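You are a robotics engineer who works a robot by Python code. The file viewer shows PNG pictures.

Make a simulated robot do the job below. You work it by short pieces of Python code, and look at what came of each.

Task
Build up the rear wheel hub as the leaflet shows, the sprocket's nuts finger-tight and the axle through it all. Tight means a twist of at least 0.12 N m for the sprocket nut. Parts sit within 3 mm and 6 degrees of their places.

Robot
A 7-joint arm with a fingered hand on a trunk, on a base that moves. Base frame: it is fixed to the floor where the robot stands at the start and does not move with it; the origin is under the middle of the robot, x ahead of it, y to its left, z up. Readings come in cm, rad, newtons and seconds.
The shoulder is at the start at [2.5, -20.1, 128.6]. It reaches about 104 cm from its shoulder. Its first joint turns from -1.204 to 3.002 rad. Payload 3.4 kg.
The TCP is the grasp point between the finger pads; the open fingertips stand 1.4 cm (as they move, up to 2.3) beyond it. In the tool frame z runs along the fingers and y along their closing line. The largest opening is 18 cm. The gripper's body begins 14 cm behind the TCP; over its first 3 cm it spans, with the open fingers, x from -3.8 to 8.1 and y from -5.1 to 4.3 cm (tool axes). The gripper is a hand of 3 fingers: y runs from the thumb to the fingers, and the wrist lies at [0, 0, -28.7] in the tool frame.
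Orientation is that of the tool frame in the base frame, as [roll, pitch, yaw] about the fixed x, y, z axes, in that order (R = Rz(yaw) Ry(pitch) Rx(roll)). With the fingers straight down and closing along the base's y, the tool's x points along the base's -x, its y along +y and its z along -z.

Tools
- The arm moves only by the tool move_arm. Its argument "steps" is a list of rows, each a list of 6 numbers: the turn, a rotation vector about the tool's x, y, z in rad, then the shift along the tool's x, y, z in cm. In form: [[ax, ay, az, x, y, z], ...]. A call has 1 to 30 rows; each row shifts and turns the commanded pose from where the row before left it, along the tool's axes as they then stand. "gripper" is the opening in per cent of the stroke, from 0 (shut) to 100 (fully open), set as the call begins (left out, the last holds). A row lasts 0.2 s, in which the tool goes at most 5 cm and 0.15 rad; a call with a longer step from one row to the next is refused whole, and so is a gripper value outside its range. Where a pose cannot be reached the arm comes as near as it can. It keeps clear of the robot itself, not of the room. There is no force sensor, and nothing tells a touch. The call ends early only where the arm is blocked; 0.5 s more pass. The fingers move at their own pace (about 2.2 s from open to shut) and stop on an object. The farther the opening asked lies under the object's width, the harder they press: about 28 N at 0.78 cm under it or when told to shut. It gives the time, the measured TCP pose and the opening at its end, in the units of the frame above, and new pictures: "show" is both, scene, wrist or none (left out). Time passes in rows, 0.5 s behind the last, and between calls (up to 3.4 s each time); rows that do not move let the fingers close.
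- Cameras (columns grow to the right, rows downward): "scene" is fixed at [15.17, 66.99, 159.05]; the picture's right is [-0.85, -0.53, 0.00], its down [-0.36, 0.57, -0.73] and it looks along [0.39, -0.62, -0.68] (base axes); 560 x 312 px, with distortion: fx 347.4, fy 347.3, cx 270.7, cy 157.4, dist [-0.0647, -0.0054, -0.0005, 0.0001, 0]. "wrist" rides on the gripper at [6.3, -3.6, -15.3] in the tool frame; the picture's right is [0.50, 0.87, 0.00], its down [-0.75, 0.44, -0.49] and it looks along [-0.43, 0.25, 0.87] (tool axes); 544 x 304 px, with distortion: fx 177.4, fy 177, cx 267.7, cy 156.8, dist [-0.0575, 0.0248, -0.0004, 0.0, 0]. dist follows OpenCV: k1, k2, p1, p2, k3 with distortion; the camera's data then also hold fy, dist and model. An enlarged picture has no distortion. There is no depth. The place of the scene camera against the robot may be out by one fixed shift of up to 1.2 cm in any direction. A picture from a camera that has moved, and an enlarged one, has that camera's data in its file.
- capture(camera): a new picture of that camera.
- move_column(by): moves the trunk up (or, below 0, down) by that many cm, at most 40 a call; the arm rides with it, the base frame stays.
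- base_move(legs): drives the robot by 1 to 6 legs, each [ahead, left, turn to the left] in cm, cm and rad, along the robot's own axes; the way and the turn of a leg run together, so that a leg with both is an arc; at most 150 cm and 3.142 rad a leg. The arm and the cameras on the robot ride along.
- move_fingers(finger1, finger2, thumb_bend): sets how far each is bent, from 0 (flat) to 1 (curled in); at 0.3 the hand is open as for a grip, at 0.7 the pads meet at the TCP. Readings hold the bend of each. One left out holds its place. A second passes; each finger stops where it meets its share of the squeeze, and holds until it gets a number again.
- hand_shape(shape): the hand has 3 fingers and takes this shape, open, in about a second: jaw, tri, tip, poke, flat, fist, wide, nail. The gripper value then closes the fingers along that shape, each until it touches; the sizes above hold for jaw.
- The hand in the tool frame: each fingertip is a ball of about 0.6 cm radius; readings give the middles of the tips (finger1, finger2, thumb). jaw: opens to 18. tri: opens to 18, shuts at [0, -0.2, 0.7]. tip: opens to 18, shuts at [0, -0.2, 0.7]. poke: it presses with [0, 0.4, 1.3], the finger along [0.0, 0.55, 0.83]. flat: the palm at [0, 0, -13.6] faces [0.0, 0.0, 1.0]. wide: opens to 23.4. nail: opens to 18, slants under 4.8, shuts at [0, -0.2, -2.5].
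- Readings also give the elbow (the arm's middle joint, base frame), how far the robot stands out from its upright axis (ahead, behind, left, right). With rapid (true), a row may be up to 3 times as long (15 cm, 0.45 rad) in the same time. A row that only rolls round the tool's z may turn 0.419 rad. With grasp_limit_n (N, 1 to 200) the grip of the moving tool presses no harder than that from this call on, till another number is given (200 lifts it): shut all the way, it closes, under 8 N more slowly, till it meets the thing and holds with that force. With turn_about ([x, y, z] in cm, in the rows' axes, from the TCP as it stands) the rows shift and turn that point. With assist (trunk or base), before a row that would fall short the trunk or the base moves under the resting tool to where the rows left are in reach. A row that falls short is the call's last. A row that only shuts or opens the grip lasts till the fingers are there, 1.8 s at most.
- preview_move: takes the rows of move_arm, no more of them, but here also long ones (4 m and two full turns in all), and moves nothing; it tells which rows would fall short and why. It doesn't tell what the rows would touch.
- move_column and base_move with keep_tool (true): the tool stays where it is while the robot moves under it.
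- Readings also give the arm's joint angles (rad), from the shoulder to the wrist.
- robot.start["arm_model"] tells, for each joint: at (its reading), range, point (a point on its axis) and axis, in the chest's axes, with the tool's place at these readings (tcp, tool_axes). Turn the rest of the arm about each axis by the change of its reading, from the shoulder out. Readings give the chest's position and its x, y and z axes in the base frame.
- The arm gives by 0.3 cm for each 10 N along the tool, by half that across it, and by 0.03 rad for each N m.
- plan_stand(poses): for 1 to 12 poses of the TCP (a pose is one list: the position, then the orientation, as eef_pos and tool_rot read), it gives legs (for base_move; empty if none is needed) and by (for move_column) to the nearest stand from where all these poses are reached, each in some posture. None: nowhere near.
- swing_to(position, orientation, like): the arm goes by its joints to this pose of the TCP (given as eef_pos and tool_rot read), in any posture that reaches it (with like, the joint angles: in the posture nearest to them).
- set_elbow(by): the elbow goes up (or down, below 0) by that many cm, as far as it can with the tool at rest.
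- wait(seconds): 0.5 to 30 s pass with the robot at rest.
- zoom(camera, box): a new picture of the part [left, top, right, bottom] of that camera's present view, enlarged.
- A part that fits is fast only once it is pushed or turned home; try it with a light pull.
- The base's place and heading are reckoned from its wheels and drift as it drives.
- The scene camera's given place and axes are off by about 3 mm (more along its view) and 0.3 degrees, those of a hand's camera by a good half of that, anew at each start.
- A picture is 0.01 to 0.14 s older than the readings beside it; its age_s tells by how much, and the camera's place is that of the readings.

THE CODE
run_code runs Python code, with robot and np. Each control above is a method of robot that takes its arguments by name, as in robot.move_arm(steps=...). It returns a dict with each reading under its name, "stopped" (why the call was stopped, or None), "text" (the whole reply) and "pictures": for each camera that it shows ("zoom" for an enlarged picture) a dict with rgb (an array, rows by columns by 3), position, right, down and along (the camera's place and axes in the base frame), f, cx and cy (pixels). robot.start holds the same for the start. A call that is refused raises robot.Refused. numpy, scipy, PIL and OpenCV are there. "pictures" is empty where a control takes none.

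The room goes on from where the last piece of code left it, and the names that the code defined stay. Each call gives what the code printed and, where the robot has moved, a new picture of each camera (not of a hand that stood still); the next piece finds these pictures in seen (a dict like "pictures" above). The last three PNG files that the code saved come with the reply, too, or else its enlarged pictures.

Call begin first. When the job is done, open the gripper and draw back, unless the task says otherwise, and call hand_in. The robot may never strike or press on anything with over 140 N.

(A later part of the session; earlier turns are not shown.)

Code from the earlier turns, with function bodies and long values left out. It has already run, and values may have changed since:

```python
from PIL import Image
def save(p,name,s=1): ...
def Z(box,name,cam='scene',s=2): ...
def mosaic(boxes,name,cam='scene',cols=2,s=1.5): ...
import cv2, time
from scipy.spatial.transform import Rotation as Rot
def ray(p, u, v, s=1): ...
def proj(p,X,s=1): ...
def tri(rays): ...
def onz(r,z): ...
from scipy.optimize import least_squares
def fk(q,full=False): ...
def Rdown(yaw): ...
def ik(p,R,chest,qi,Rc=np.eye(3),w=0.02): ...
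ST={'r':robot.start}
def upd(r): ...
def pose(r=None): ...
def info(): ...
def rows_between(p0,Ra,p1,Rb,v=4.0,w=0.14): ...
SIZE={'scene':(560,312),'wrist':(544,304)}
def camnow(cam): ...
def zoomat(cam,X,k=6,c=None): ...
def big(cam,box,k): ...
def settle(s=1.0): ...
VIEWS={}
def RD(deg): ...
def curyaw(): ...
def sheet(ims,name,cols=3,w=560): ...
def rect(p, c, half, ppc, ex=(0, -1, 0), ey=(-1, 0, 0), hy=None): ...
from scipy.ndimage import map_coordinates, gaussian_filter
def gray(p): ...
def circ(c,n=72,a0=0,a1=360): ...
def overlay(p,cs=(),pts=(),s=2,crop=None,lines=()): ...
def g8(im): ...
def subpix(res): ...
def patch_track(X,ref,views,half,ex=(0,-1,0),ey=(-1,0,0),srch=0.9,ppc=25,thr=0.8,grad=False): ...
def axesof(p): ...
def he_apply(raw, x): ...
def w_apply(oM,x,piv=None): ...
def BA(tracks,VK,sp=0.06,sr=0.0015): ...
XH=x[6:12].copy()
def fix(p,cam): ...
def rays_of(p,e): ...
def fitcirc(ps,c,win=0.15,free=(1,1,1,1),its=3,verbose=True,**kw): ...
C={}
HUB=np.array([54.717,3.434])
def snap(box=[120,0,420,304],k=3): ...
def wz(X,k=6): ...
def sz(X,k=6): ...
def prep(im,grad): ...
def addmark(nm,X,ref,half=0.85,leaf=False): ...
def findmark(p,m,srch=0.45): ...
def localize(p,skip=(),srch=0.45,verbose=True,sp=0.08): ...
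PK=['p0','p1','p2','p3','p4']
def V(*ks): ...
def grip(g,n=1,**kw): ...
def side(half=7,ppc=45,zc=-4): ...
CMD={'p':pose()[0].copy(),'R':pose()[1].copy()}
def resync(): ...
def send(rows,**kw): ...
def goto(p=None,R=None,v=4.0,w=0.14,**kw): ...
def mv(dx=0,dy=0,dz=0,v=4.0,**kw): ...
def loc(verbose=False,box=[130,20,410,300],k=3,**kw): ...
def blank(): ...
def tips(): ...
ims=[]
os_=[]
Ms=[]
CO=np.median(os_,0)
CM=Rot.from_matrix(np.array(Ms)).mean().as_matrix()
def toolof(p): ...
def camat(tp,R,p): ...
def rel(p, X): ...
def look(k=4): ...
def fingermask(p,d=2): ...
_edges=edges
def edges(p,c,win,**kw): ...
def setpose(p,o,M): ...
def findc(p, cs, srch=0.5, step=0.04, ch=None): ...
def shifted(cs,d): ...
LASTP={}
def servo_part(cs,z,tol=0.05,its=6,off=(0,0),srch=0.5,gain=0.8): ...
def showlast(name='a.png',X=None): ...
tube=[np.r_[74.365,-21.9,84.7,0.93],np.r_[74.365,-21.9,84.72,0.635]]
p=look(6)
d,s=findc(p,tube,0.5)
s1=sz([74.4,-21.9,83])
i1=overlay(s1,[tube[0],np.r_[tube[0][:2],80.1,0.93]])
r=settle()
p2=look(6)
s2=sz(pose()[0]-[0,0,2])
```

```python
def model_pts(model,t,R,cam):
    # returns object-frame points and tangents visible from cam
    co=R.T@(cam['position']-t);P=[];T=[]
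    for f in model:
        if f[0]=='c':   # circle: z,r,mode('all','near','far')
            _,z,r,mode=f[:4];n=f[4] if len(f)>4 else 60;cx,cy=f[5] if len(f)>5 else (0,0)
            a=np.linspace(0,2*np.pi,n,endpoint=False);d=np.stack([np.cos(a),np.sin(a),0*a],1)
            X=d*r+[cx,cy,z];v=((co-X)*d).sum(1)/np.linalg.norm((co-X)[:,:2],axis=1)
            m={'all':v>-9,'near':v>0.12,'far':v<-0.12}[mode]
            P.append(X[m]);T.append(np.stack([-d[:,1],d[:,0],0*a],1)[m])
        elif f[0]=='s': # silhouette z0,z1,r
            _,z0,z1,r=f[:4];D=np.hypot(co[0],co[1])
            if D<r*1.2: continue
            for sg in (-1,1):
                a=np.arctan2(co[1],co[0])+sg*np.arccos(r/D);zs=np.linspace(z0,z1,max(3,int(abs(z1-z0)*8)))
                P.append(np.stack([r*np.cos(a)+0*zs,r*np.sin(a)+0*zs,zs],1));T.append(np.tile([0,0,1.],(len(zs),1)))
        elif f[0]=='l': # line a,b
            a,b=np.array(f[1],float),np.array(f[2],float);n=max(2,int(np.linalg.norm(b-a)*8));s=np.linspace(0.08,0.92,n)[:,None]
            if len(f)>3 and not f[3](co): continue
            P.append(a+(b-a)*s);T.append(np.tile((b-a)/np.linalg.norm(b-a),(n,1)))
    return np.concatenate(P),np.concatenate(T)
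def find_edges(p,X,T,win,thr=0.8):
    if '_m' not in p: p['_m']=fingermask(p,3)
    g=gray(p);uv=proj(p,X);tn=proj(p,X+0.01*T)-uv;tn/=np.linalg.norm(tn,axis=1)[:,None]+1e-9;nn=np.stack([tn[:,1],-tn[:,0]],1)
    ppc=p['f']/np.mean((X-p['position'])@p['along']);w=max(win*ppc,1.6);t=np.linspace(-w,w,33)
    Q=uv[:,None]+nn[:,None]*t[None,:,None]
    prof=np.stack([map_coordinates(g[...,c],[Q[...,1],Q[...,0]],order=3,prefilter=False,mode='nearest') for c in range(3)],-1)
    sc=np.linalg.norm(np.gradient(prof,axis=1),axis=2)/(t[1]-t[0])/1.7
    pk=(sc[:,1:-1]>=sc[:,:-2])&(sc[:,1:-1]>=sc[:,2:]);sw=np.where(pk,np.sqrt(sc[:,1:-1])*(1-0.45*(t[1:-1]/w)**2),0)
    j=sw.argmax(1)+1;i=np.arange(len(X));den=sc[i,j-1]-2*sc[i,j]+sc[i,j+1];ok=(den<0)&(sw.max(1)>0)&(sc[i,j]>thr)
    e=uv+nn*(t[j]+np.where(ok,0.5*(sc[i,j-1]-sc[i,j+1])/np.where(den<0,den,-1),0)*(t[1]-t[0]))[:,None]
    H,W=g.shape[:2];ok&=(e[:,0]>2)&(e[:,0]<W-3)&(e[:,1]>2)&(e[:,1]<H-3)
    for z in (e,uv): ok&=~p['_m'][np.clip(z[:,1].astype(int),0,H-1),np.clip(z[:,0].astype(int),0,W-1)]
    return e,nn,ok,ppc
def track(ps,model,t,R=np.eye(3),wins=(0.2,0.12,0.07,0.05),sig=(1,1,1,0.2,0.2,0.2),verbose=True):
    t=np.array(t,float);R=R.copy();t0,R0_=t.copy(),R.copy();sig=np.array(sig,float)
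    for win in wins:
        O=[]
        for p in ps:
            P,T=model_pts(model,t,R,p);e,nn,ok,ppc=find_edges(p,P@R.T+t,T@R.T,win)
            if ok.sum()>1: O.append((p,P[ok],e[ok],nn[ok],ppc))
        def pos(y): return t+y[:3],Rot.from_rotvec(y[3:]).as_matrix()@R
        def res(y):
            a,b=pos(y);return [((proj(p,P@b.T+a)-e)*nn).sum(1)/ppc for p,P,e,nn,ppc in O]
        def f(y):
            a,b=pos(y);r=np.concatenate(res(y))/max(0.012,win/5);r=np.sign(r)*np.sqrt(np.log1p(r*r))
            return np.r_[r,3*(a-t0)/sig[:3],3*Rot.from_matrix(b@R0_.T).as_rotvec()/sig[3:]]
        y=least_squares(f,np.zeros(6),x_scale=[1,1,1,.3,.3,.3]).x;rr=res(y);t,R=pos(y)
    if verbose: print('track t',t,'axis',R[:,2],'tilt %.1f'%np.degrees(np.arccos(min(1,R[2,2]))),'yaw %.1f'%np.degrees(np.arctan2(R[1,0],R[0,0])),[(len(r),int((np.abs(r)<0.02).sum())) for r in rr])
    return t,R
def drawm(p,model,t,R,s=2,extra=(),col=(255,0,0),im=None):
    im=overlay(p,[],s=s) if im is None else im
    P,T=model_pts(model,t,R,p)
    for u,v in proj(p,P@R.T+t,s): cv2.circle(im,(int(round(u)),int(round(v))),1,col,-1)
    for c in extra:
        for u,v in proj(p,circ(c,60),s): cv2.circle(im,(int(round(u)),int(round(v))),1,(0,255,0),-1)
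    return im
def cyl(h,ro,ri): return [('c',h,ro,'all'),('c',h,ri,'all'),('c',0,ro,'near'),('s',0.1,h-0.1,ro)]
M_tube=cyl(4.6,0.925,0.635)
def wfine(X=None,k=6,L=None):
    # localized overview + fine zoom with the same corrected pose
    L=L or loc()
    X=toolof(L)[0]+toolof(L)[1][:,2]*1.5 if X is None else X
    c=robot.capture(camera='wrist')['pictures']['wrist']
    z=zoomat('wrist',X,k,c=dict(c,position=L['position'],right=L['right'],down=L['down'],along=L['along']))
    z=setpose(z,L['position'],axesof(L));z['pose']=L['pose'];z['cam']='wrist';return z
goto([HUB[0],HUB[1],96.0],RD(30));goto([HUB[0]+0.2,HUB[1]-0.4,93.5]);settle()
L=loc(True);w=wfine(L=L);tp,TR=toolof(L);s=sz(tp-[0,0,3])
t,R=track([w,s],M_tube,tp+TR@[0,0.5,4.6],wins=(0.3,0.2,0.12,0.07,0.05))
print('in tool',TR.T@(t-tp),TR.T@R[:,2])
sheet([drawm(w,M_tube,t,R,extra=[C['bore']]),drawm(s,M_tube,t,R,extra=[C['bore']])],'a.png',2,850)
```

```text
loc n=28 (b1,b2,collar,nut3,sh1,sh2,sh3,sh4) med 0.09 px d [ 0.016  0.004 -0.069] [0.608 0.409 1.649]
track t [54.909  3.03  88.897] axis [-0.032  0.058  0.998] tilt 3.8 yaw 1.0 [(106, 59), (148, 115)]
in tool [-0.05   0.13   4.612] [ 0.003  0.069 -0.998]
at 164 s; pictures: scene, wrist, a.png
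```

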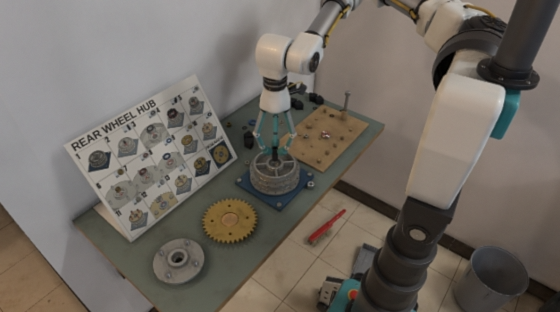

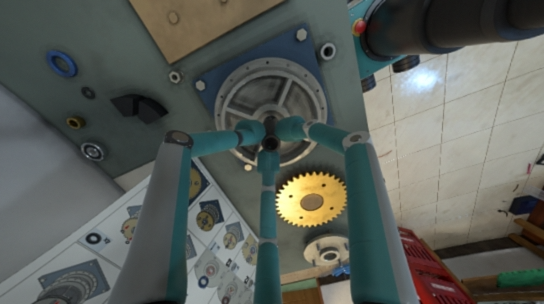

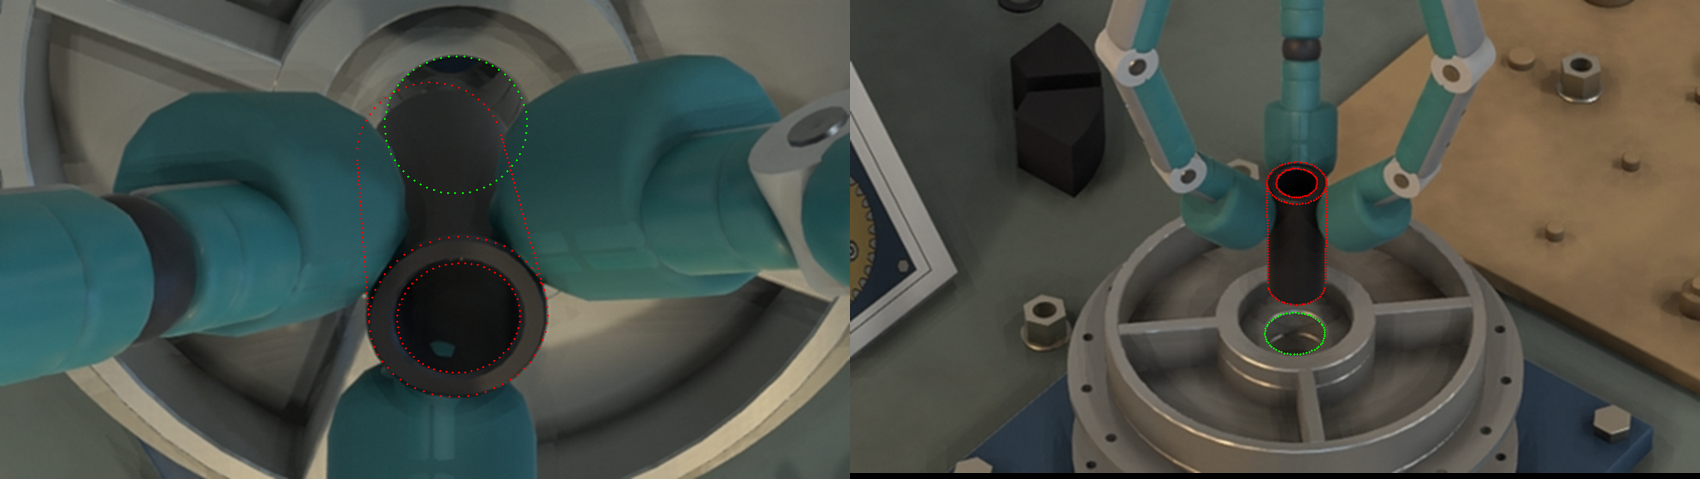

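```python
def enh(p,g=0.55,lo=0):
    q=dict(p);a=np.asarray(p['rgb']).astype('float32');q['rgb']=(255*np.clip((a-lo)/(255-lo),0,1)**g).astype('uint8');q.pop('_g',None);q['_m']=fingermask(p,2);return q
for ty in (0.25,0.45,0.6):
    R_=Rot.from_rotvec(TR[:,0]*(0.45-ty)/4.6*-1).as_matrix()
    t,R=track([enh(w),enh(s)],M_tube,tp+TR@[-0.05,ty,4.6],R_,wins=(0.12,0.07,0.05))
    print('in tool',TR.T@(t-tp),TR.T@R[:,2])
sheet([overlay(enh(w)),drawm(enh(w),M_tube,t,R),overlay(enh(s)),drawm(enh(s),M_tube,t,R)],'a.png',2,850)
```

```text
track t [54.817  3.174 88.964] axis [ 0.023 -0.038  0.999] tilt 2.5 yaw 7.4 [(77, 55), (103, 64)]
in tool [-0.042  0.301  4.545] [ 0.003 -0.042 -0.999]
track t [54.825  3.214 88.857] axis [-0.013  0.016  1.   ] tilt 1.2 yaw -0.2 [(114, 76), (142, 102)]
in tool [-0.07   0.33   4.652] [ 0.007  0.022 -1.   ]
track t [54.677  3.394 88.84 ] axis [-0.016  0.036  0.999] tilt 2.3 yaw 7.8 [(82, 48), (126, 67)]
in tool [-0.032  0.561  4.67 ] [ 0.     0.042 -0.999]
at 164 s; pictures: a.png
```

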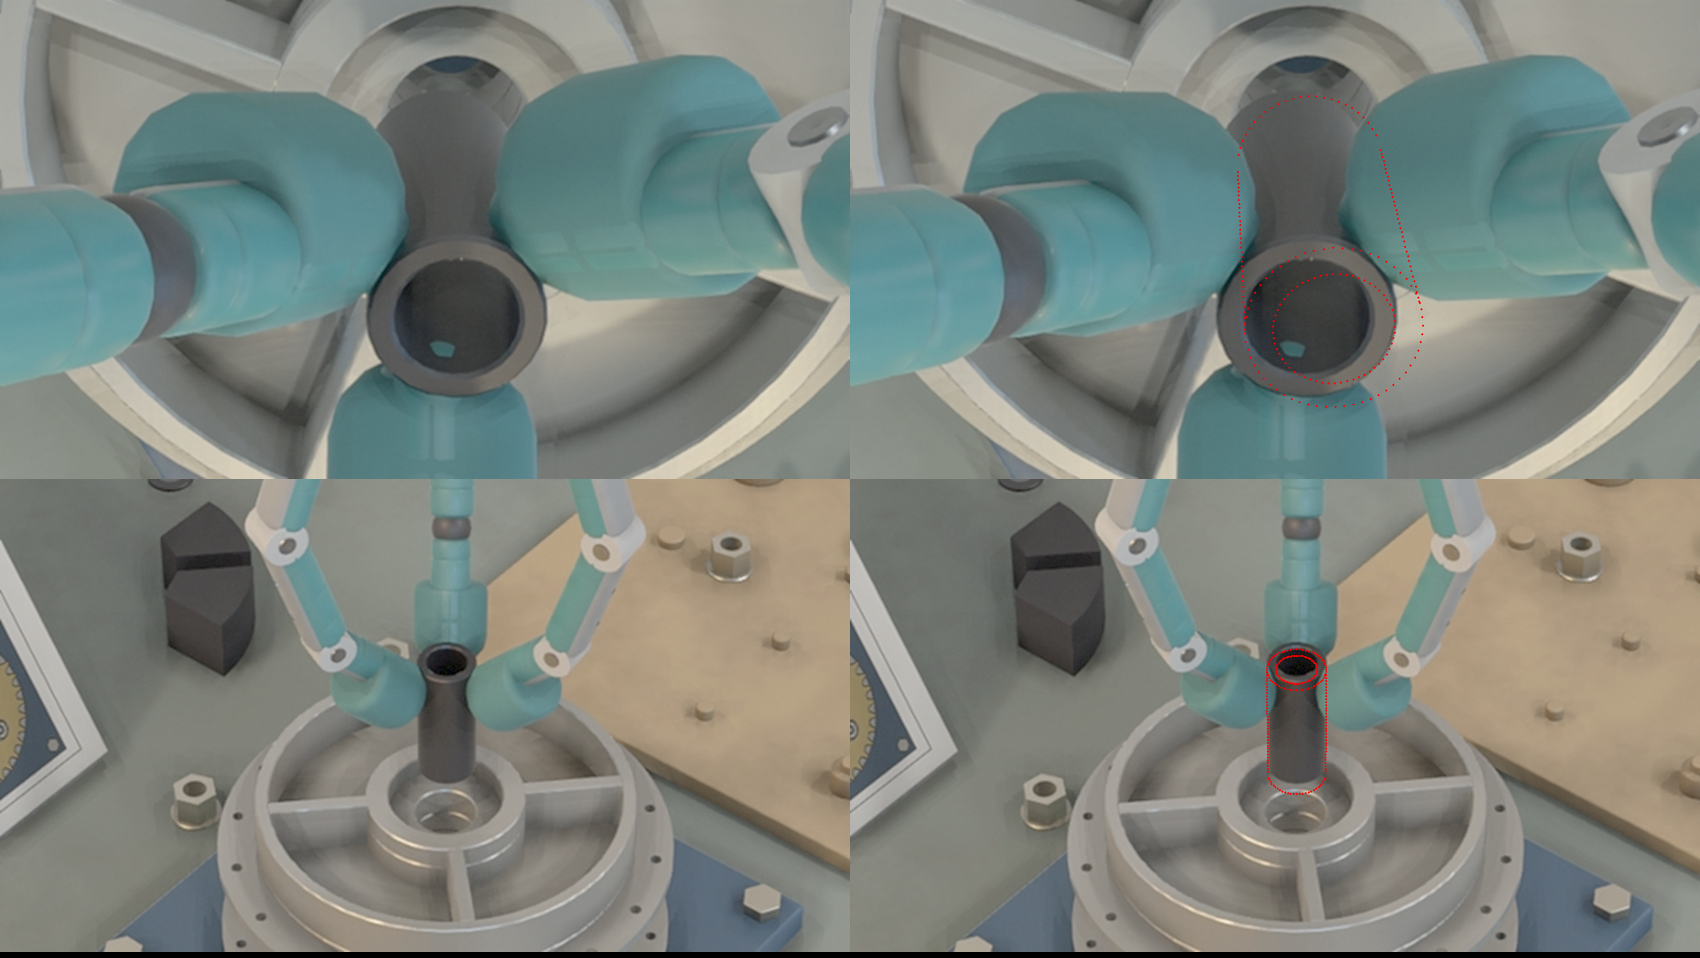

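```python
def gradmaps(p,sg):
    key='_gm%.1f'%sg
    if key not in p:
        if '_m' not in p: p['_m']=fingermask(p,3)
        a=255*(np.asarray(p['rgb']).astype('float32')/255)**0.6
        a=cv2.GaussianBlur(a,(0,0),sg);gx=cv2.Sobel(a,cv2.CV_32F,1,0)/8;gy=cv2.Sobel(a,cv2.CV_32F,0,1)/8
        k=(~p['_m']).astype('float32')
        p[key]=np.stack([(gx*gx).mean(2)*k,(gx*gy).mean(2)*k,(gy*gy).mean(2)*k],-1)*sg**2
    return p[key]
def gsearch(ps,model,t,R=np.eye(3),rng=(0.4,0.4,0.3,0.08,0.08,0),N=400,its=14,seed=0,piv=(0,0,0)):
    rs=np.random.RandomState(seed);rng=np.array(rng,float);t=np.array(t,float);piv=np.array(piv,float)
    MP=[model_pts(model,t,R,p) for p in ps]
    def poses(Y):
        Rs=Rot.from_rotvec(Y[:,3:]).as_matrix()@R;return t+Y[:,:3]+R@piv-Rs@piv,Rs
    def score(Y,sg):
        ts,Rs=poses(Y);tot=np.zeros(len(Y))
        for p,(P,T) in zip(ps,MP):
            uv0=proj(p,P@R.T+t);tn=proj(p,(P+0.01*T)@R.T+t)-uv0;tn/=np.linalg.norm(tn,axis=1)[:,None]+1e-9;nx,ny=tn[:,1],-tn[:,0]
            uv=proj(p,(np.einsum('nij,kj->nki',Rs,P)+ts[:,None]).reshape(-1,3)).reshape(len(Y),-1,2).astype('float32')
            ppc=p['f']/((t-p['position'])@p['along']);G=cv2.remap(gradmaps(p,round(max(0.8,sg*ppc),1)),uv[...,0],uv[...,1],cv2.INTER_LINEAR)
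            e=np.sqrt(np.maximum(G[...,0]*nx*nx+2*G[...,1]*nx*ny+G[...,2]*ny*ny,0));tot+=(e/(e+3.0)).sum(1)
        return tot
    Y=rs.uniform(-1,1,(N*4,6))*rng;sg=0.05;S_=score(Y,sg);i=np.argsort(-S_)[:N];Y=Y[i];S_=S_[i]
    for it in range(its*3):
        if it==its*2: sg=0.02;S_=score(Y,sg)
        top=Y[np.argsort(-S_)[rs.randint(0,max(2,N//10),N)]]
        Vv=Y+0.6*(top-Y)+0.6*(Y[rs.randint(0,N,N)]-Y[rs.randint(0,N,N)]);Vv=np.clip(Vv,-rng,rng)
        s2=score(Vv,sg);m=s2>S_;Y[m]=Vv[m];S_[m]=s2[m]
    ts,Rs=poses(Y[[S_.argmax()]]);return ts[0],Rs[0]
def fit(ps,model,t,R=np.eye(3),rng=(0.4,0.4,0.3,0.08,0.08,0),piv=(0,0,0),verbose=True,**kw):
    t,R=gsearch(ps,model,t,R,rng,piv=piv)
    sig=np.maximum(np.array(rng,float),1e-5)
    return track(ps,model,t,R,wins=(0.06,0.04),sig=sig,verbose=verbose)
t0=time.time();t,R=fit([w,s],M_tube,tp+TR@[0,0.4,4.6],piv=(0,0,4.0),rng=(0.3,0.3,0.3,0.09,0.09,0));print(time.time()-t0)
print('in tool',TR.T@(t-tp),TR.T@R[:,2])
sheet([drawm(enh(w),M_tube,t,R),drawm(enh(s),M_tube,t,R)],'a.png',2,850)
```

```text
track t [54.908  3.029 88.898] axis [-0.032  0.059  0.998] tilt 3.9 yaw 0.1 [(91, 60), (148, 112)]
3.4463627338409424
in tool [-0.049  0.129  4.611] [ 0.002  0.069 -0.998]
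at 164 s; pictures: a.png
```

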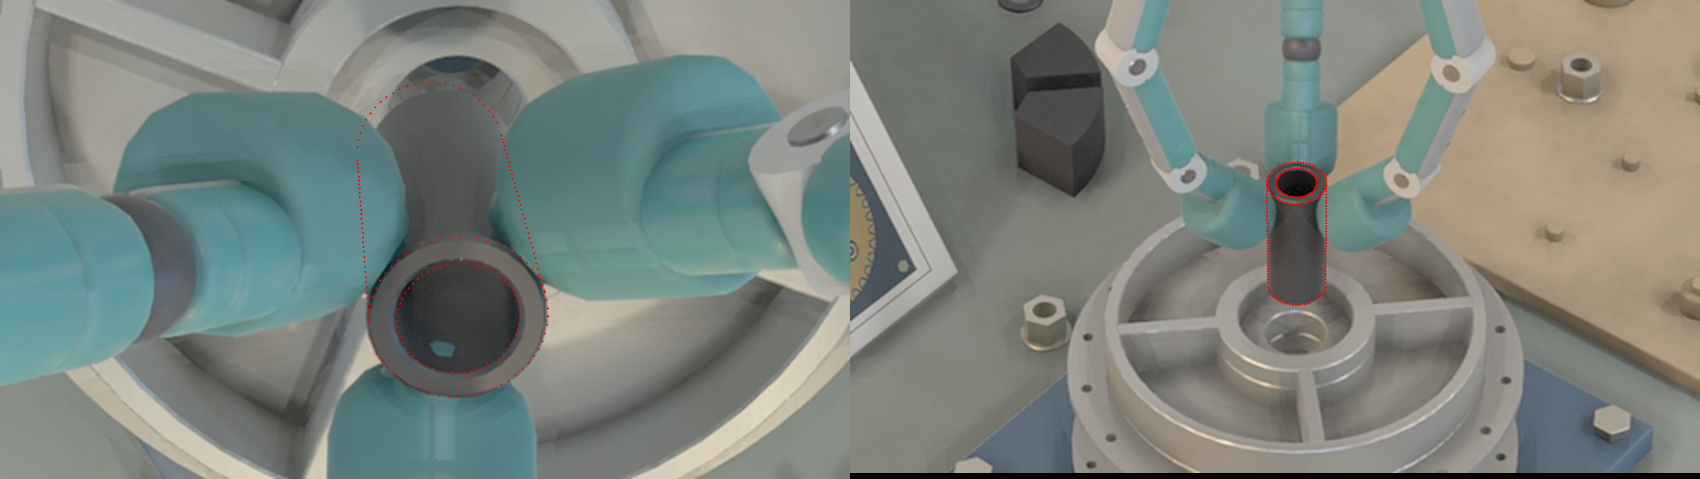

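```python
for k in ['s','p1','p2','p3']:
    p=VIEWS[k];az=np.degrees(np.arctan2(*(p['position'][:2]-[74.365,-21.9])[::-1]))
    print(k,end=' ');fitcirc([p],[74.365,-21.9,80.1,0.925],0.2,free=(0,0,1,0),arcs=[(az-60,az+60)],n=144)
ims=[overlay(enh(VIEWS[k]),[tube[0],np.r_[74.365,-21.9,80.1,0.925]],s=5,crop=([74.365,-21.9,82.4],220)) for k in ['s','p1','p2','p3']]
sheet(ims,'a.png',4,440)
for Lh in (4.3,4.4,4.5,4.6):
    M=cyl(Lh,0.925,0.635);print(Lh,end=' ');t,R=fit([w,s],M,tp+TR@[0,0.4,Lh],piv=(0,0,4.0),rng=(0.3,0.3,0.3,0.09,0.09,0))
```

```text
s circle [ 74.365 -21.9    80.275   0.925] n 48 inl 48 med 0.008
p1 circle [ 74.365 -21.9    80.251   0.925] n 48 inl 48 med 0.003
p2 circle [ 74.365 -21.9    80.082   0.925] n 48 inl 31 med 0.020
p3 circle [ 74.365 -21.9    80.274   0.925] n 48 inl 48 med 0.002
4.3 track t [54.729  3.315 89.165] axis [ 0.008 -0.007  1.   ] tilt 0.6 yaw 0.0 [(93, 62), (147, 114)]
4.4 track t [54.8    3.191 89.055] axis [-0.008  0.021  1.   ] tilt 1.3 yaw 0.0 [(107, 55), (149, 122)]
4.5 track t [54.827  3.165 88.97 ] axis [-0.015  0.028  0.999] tilt 1.8 yaw 0.0 [(104, 64), (150, 109)]
4.6 track t [54.908  3.029 88.898] axis [-0.032  0.059  0.998] tilt 3.9 yaw 0.1 [(91, 60), (148, 112)]
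at 164 s; pictures: a.png
```

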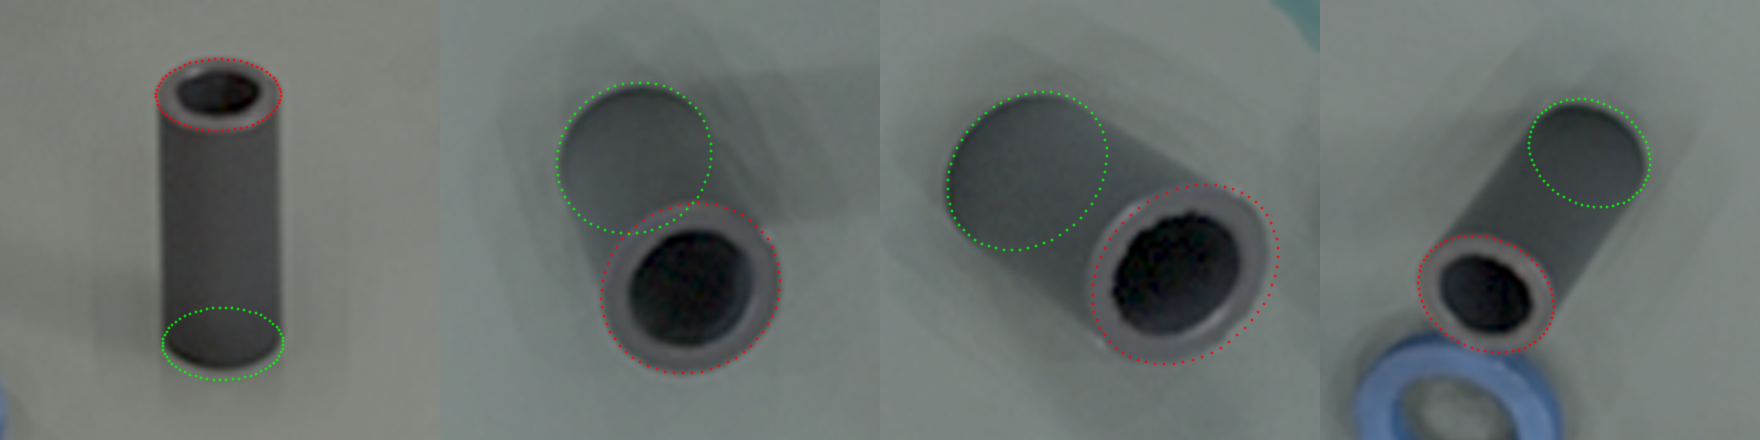

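```python
M_tube=cyl(4.43,0.925,0.635)
H={}
def measure(model,rng=(0.15,0.15,0.15,0.03,0.03,0),piv=(0,0,0),k=6,verbose=True,skip=(),ks=6,glob=True,wbox=None):
    L=loc(False,skip=skip);tp,TR=toolof(L);t=tp+TR@H['t'];R=TR@H['R']
    cen=t+R@np.array(H.get('cen',piv))
    w=wfine(cen,k,L=L);s=sz(cen,ks)
    if glob: t,R=fit([w,s],model,t,R,rng,piv,verbose=verbose)
    else: t,R=track([w,s],model,t,R,wins=(0.1,0.06,0.04),sig=np.maximum(rng,1e-5),verbose=verbose)
    H.update(t=TR.T@(t-tp),R=TR.T@R,w=w,s=s,wt=t,wR=R,model=model,L=L)
    return t,R
def showm(name='a.png',extra=(),w=800,g=0.7):
    sheet([drawm(enh(H['w'],g),H['model'],H['wt'],H['wR'],extra=extra),drawm(enh(H['s'],g),H['model'],H['wt'],H['wR'],extra=extra)],name,2,w)
def upright(R):
    a=np.cross(R[:,2],[0,0,1]);n=np.linalg.norm(a)
    return np.eye(3) if n<1e-9 else Rot.from_rotvec(a/n*np.arcsin(min(1,n))).as_matrix()
def correct(t,R,tt,tR=None,gain=1.0,rot=True,v=1.0):
    D=(upright(R) if tR is None else tR@R.T) if rot else np.eye(3)
    p=t+D@(CMD['p']-t)+gain*(np.array(tt)-t)
    return goto(p,D@CMD['R'],v=v,w=0.05)
def objnow(skip=()):
    L=loc(False,skip=skip);tp,TR=toolof(L);H['L']=L;return tp+TR@H['t'],TR@H['R']
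def servo_obj(tt,tR=None,tol=0.03,ztol=0.1,its=10,gain=0.8,skip=(),atol=0.006,verbose=True):
    tt=np.array(tt,float)
    for i in range(its):
        settle(0.6);t,R=objnow(skip);e=tt-t
        D=upright(R) if tR is None else tR@R.T;ang=np.linalg.norm(Rot.from_matrix(D).as_rotvec())
        if verbose: print('  so',i,'err',e,'ang %.3f'%ang)
        if (np.hypot(e[0],e[1])<tol and abs(e[2])<ztol and ang<2*atol) or i==its-1: break
        correct(t,R,tt,tR,gain if np.linalg.norm(e)<0.4 else 1.0,rot=ang>atol)
    return t,R
H.update(t=np.array([-0.05,0.32,4.45]),R=TR.T.copy(),cen=(0,0,2.5))
t,R=measure(M_tube,piv=(0,0,4))
correct(t,R,[*HUB,87.55]);settle()
t,R=measure(M_tube,piv=(0,0,4))
t,R=servo_obj([*HUB,87.5])
t,R=measure(M_tube,piv=(0,0,4));showm(extra=[C['bore']])
```

```text
track t [54.815  3.162 89.029] axis [-0.011  0.027  1.   ] tilt 1.6 yaw 0.0 [(107, 67), (151, 119)]
track t [54.672  3.372 87.556] axis [0.003 0.01  1.   ] tilt 0.6 yaw 0.0 [(96, 66), (148, 105)]
  so 0 err [ 0.037  0.058 -0.061] ang 0.010
  so 1 err [-0.034  0.043  0.015] ang 0.006
  so 2 err [0.057 0.037 0.046] ang 0.006
  so 3 err [-0.006  0.051 -0.046] ang 0.005
  so 4 err [ 0.009 -0.015 -0.013] ang 0.006
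track t [54.715  3.518 87.513] axis [ 0.005 -0.024  1.   ] tilt 1.4 yaw 0.1 [(103, 55), (142, 103)]
at 172 s; pictures: scene, wrist, a.png
```

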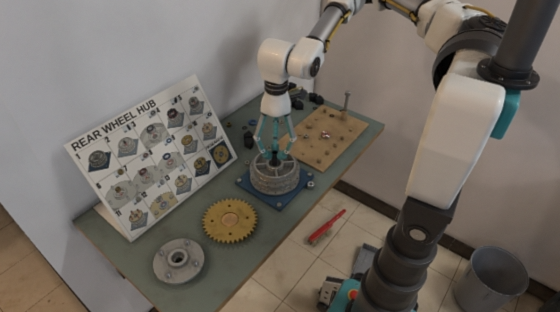

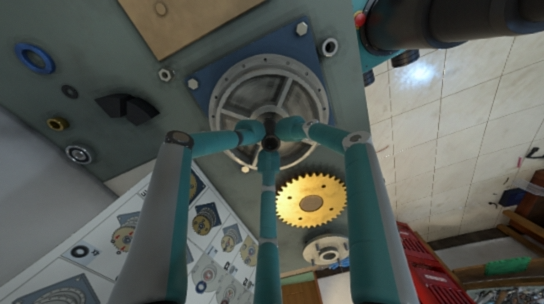

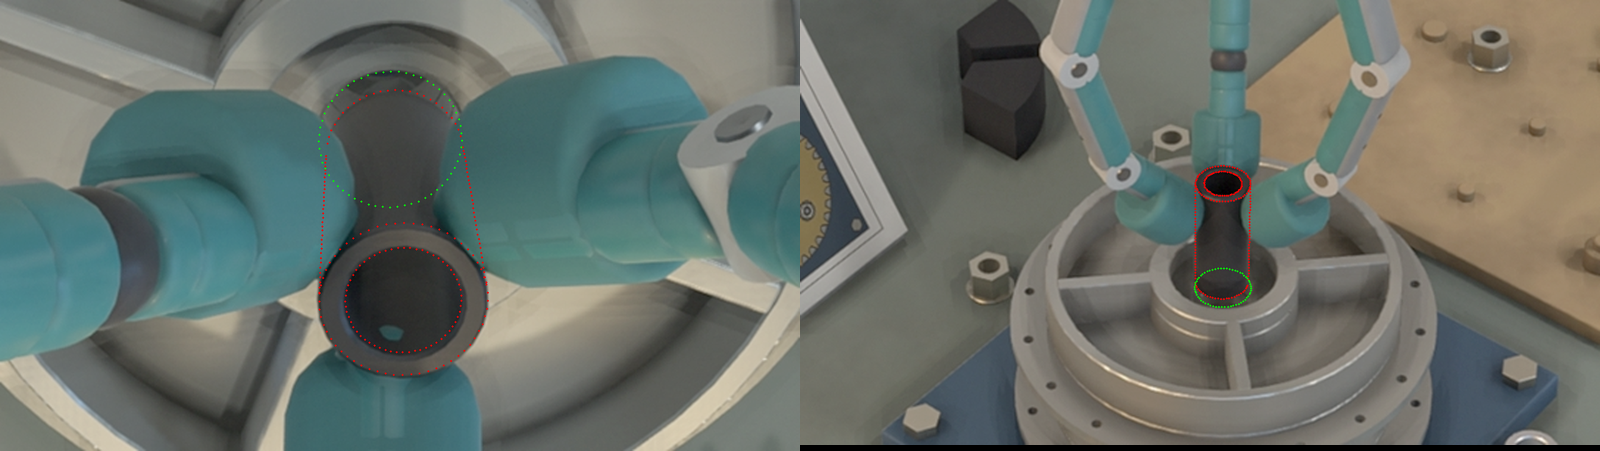

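```python
def down(steps,model=None,piv=(0,0,0),maxlag=0.3,skip=(),v=0.15):
    L=loc(skip=skip);e0=toolof(L)[0]-CMD['p']
    for dz in steps:
        mv(dz=-dz,v=v);r=settle(0.5);L=loc(skip=skip);tp,TR=toolof(L);lag=tp-CMD['p']-e0
        print('  down tcp',tp,'lag',lag,'obj',tp+TR@H['t'] if 't' in H else '','w',r['width'],'tipz',tips()[:,2].mean().round(2))
        if lag[2]>maxlag: print('  resisting');return False
    return True
ok=down([0.25,0.25,0.25,0.3])
t,R=measure(M_tube,piv=(0,0,4),rng=(0.2,0.2,0.5,0.04,0.04,0));print(H['t']);showm(extra=[C['bore']])
```

```text
down tcp [54.907  3.037 91.736] lag [-0.015 -0.005 -0.012] obj [54.703  3.51  87.251] w 1.31 tipz 0.68
  down tcp [54.894  3.008 91.577] lag [-0.028 -0.033  0.078] obj [54.688  3.486 87.091] w 1.32 tipz 0.68
  down tcp [54.929  2.987 91.511] lag [ 0.007 -0.055  0.263] obj [54.726  3.464 87.026] w 1.34 tipz 0.68
  down tcp [54.94   2.992 91.444] lag [ 0.018 -0.05   0.496] obj [54.741  3.47  86.959] w 1.36 tipz 0.68
  resisting
track t [54.726  3.602 87.122] axis [ 0.005 -0.084  0.996] tilt 4.8 yaw 0.1 [(86, 57), (148, 90)]
[-0.064  0.481  4.343]
at 177 s; pictures: scene, wrist, a.png
```

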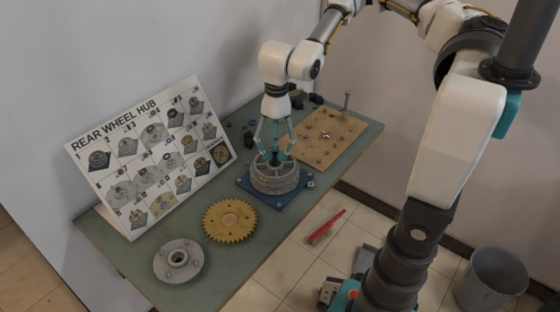

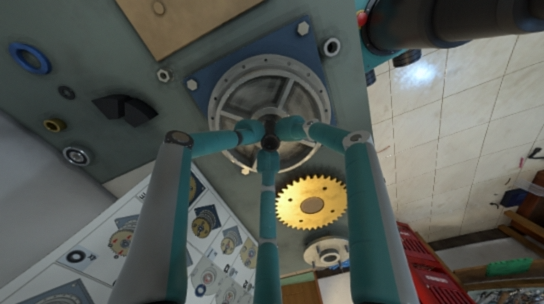

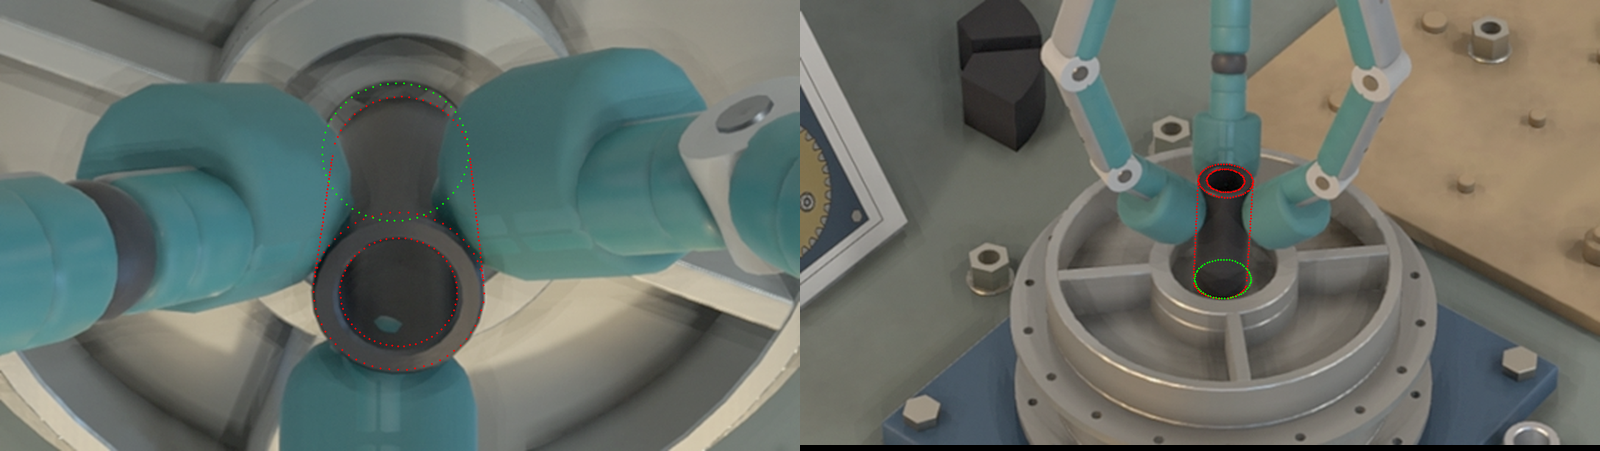

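```python
def to_frame(p,tp,TR,tp2,TR2):
    D=TR2@TR.T;return setpose(p,tp2+D@(p['position']-tp),D@axesof(p))
def spin_to(yaw,about=None,w=0.14):
    # turn about the world vertical through point 'about'
    cy=np.degrees(np.arctan2(-CMD['R'][1,0],-CMD['R'][0,0]));d=yaw-cy
    about=CMD['p'] if about is None else np.array(about,float)
    return spin_by(d,about,w)
def spin_by(d,about=None,w=0.14,dz=0,**kw):
    about=CMD['p'].copy() if about is None else np.array(about,float)
    n=max(1,int(np.ceil(abs(np.radians(d))/w)));D=Rot.from_rotvec([0,0,np.radians(d)/n]).as_matrix()
    p,R=CMD['p'].copy(),CMD['R'].copy();rows=[]
    for i in range(n):
        p2=about+D@(p-about)+[0,0,dz/n];R2=D@R
        rows.append(list(Rot.from_matrix(R.T@R2).as_rotvec())+list(R.T@(p2-p)));p,R=p2,R2
    return send(rows,**kw)
def calib_hand(model,yaws=(-88,32),rng=(0.3,0.3,0.3,0.08,0.08,0),piv=(0,0,0),k=6,ks=6,skip=(),usew=True):
    rec=[]
    for y in yaws:
        if y is not None: spin_to(y)
        settle(1.0);L=loc(True,skip=skip);tp,TR=toolof(L);t=tp+TR@H['t'];R=TR@H['R'];cen=t+R@np.array(H['cen'])
        rec.append((sz(cen,ks),tp,TR))
    w=wfine(cen,k,L=L)
    ps=([w] if usew else [])+[to_frame(s,a,b,tp,TR) for s,a,b in rec]
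    t,R=fit(ps,model,t,R,rng,piv)
    H.update(t=TR.T@(t-tp),R=TR.T@R,w=w,s=ps[-1],wt=t,wR=R,model=model,L=L,ps=ps)
    print('in tool',H['t'],H['R'][:,2])
    sheet([drawm(enh(p,0.7),model,t,R) for p in ([w] if not usew else [])+ps],'a.png',2,750)
    return t,R
mv(dz=2.5,v=0.6)
t,R=calib_hand(M_tube,piv=(0,0,4))
```

```text
loc n=11 (b1,b2,collar,nut4,nut3,nut1,nut2,wA,wB) med 0.19 px d [ 0.152 -0.014  0.139] [-0.95  -0.821  0.534]
loc n=26 (b1,collar,nut3,sh1,sh2,sh3,sh4) med 0.08 px d [0.054 0.006 0.086] [ 1.067 -0.248  0.753]
track t [54.719  3.595 88.93 ] axis [-0.    -0.037  0.999] tilt 2.1 yaw 2.0 [(84, 58), (146, 108), (155, 125)]
in tool [-0.096  0.41   4.476] [ 0.011 -0.004 -1.   ]
at 187 s; pictures: scene, wrist, a.png
```

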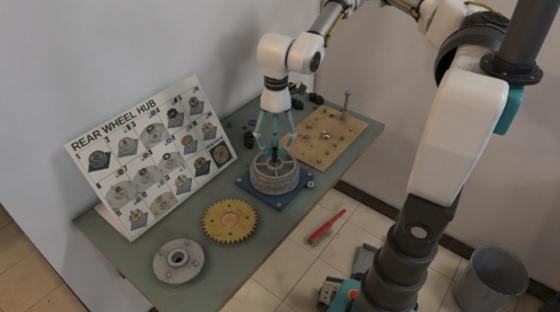

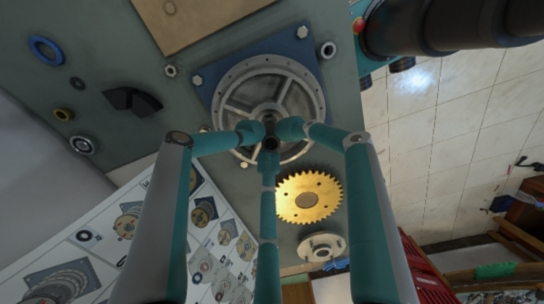

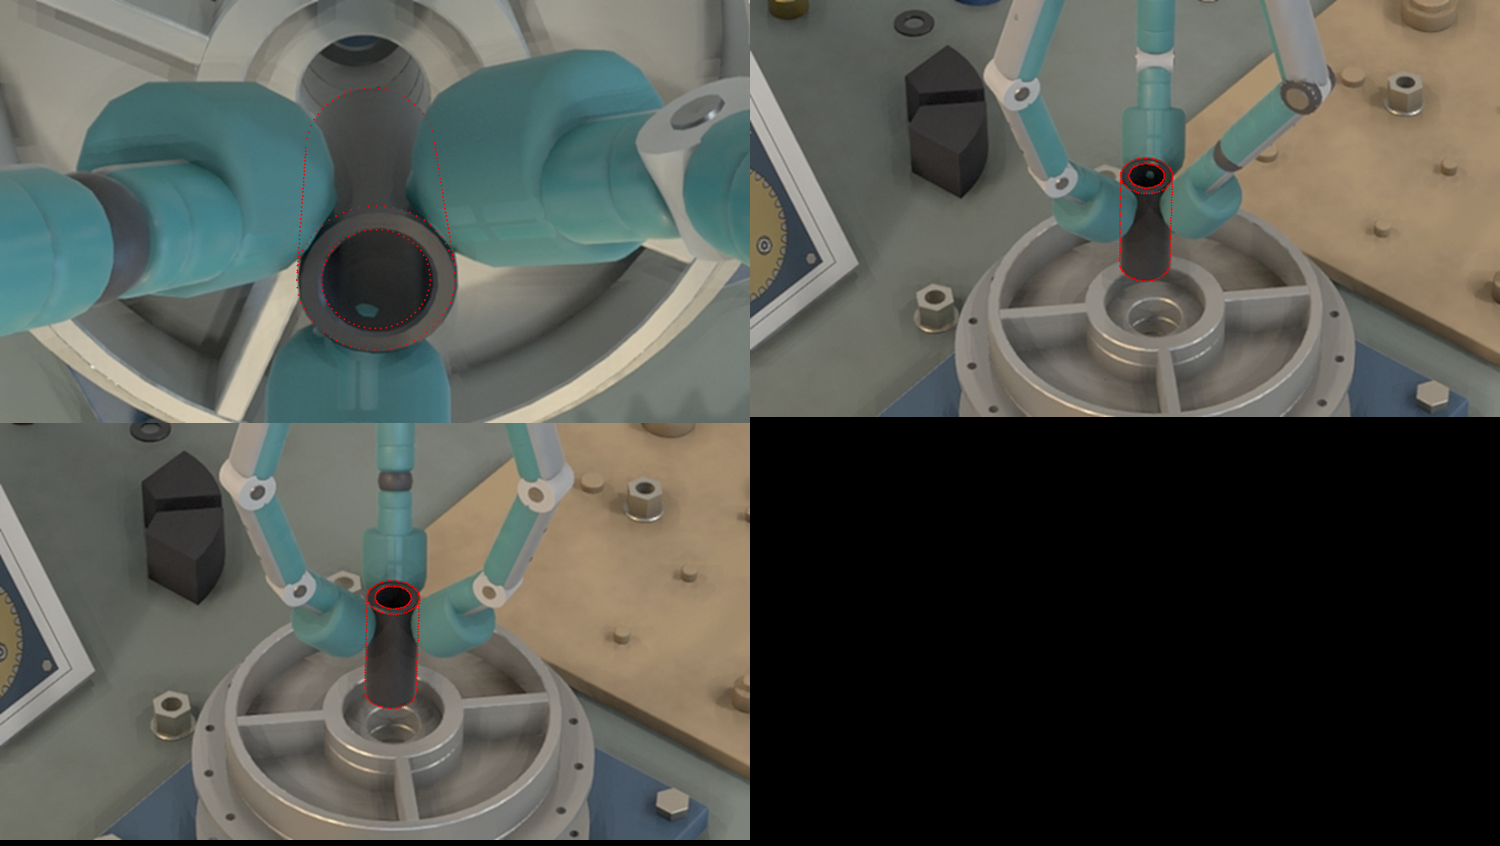

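```python
correct(t,R,[*HUB,87.45]);
t,R=servo_obj([*HUB,87.42],tol=0.025,its=12)
ok=down([0.2,0.2,0.2,0.25,0.25],maxlag=0.2)
t,R=objnow();w=wfine(t+[0,0,2],L=H['L']);s=sz(t+[0,0,2]);H.update(w=w,s=s,wt=t,wR=R);showm(extra=[C['bore']])
```

```text
so 0 err [-0.065  0.025  0.014] ang 0.006
  so 1 err [ 0.047 -0.059 -0.011] ang 0.001
  so 2 err [ 0.046 -0.131  0.004] ang 0.001
  so 3 err [0.032 0.023 0.026] ang 0.001
  so 4 err [-0.02   0.043 -0.044] ang 0.001
  so 5 err [-0.016  0.042 -0.042] ang 0.001
  so 6 err [-0.011 -0.038 -0.049] ang 0.002
  so 7 err [ 0.033  0.034 -0.012] ang 0.002
  so 8 err [-0.01  -0.02   0.014] ang 0.002
  down tcp [54.899  3.165 91.636] lag [ 0.01   0.062 -0.049] obj [54.734  3.519 87.158] w 1.54 tipz 0.57
  down tcp [54.955  3.089 91.42 ] lag [ 0.065 -0.014 -0.065] obj [54.788  3.443 86.941] w 1.43 tipz 0.63
  down tcp [54.978  3.132 91.207] lag [ 0.089  0.029 -0.078] obj [54.812  3.484 86.729] w 1.33 tipz 0.62
  down tcp [54.929  3.123 90.971] lag [ 0.04   0.02  -0.064] obj [54.762  3.476 86.493] w 1.33 tipz 0.62
  down tcp [54.937  3.064 90.731] lag [ 0.048 -0.039 -0.054] obj [54.773  3.417 86.253] w 1.45 tipz 0.59
at 204 s; pictures: scene, wrist, a.png
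```

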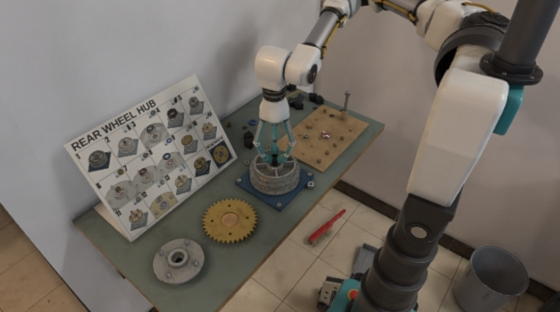

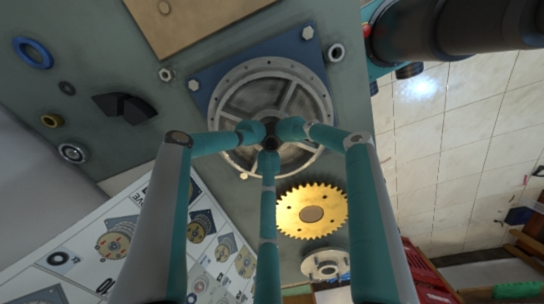

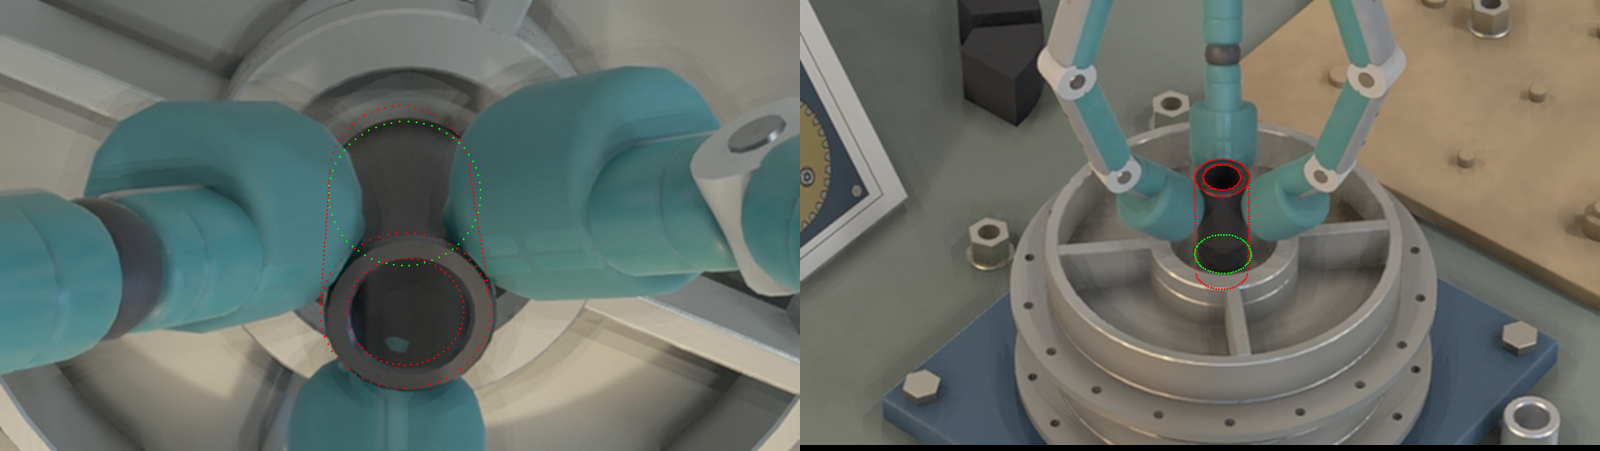

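```python
ok=down([0.5,0.5,0.4],maxlag=0.25,v=0.25)
r=grip(16);r=settle(1.0);print(r['width'])
mv(dz=4,v=1.5);settle()
L=loc();w=wfine([*HUB,87],L=L);s=sz([*HUB,87.5])
c=fitcirc([w,s],[*HUB,87.1,0.635],0.2)
sheet([overlay(enh(w,0.7),[c]),overlay(enh(s,0.7),[])],'a.png',2,800)
```

```text
down tcp [54.916  3.12  90.3  ] lag [-0.021  0.056  0.068] obj [54.75   3.474 85.822] w 1.46 tipz 0.59
  down tcp [54.905  3.043 89.867] lag [-0.033 -0.021  0.135] obj [54.74   3.397 85.388] w 1.46 tipz 0.59
  down tcp [54.862  3.071 89.428] lag [-0.075  0.007  0.096] obj [54.695  3.423 84.949] w 1.36 tipz 0.62
3.01
circle [54.696  3.475 87.02   0.697] n 112 inl 89 med 0.006
at 213 s; pictures: scene, wrist, a.png
```

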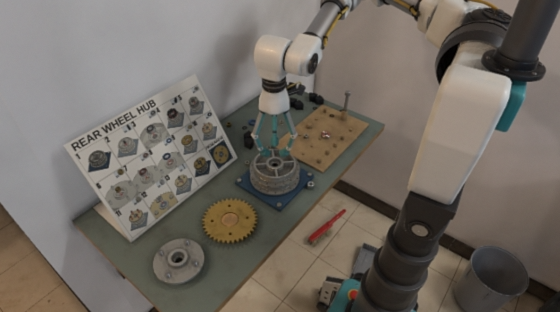

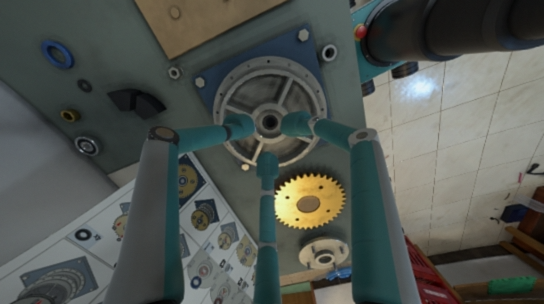

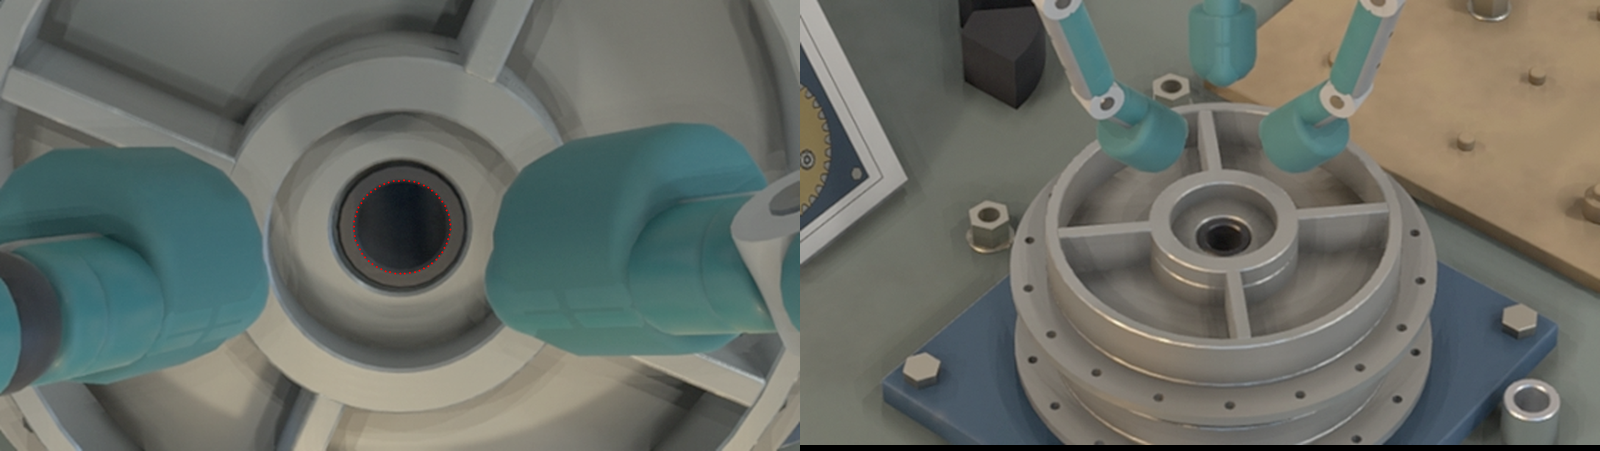

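```python
goto([58,0,99],RD(0));goto([73,-12,97],RD(-30),gripper=30);settle();info()
VIEWS['q0']=localize(snap([110,0,430,304],3));save(VIEWS['q0'],'a.png')
im,toW=rect(VIEWS['q0'],[82,-10,80.12],14,35,hy=10);im=im.copy()
def grid(im,toW,step=2):
    H_,W_=im.shape[:2];a=toW(0,0);b=toW(W_-1,H_-1)
    for xg in np.arange(np.ceil(b[0]/step)*step,a[0],step):
        v=int(round((a[0]-xg)/(a[0]-b[0])*(H_-1)));cv2.line(im,(0,v),(12,v),(255,255,0),1);cv2.putText(im,'%g'%xg,(14,v+4),0,0.4,(255,255,0),1)
    for yg in np.arange(np.ceil(b[1]/step)*step,a[1],step):
        u=int(round((a[1]-yg)/(a[1]-b[1])*(W_-1)));cv2.line(im,(u,0),(u,12),(255,255,0),1);cv2.putText(im,'%g'%yg,(u-10,24),0,0.4,(255,255,0),1)
    return im
Image.fromarray(grid(im,toW)).save('b.png')
save(VIEWS['p2'],'c.png')
```

```text
t 216.8 pos [ 72.9  -12.23  96.84] yaw -29.6 zaxis [-0.005 -0.006 -1.   ] w 5.37 q [ 1.7   0.74 -1.83  1.72  1.63 -1.39 -0.08] elb [45.0, -35.01, 132.55] base [12.04, 8.71, 0.0] chest [12.82, 8.33, 129.68]
loc n=8 (nut4,nut3,nut1,wA) med 0.28 px d [-0.149  0.074 -0.04 ] [ 0.439  0.73  -1.723]
at 217 s; pictures: scene, wrist, a.png, b.png, c.png
```

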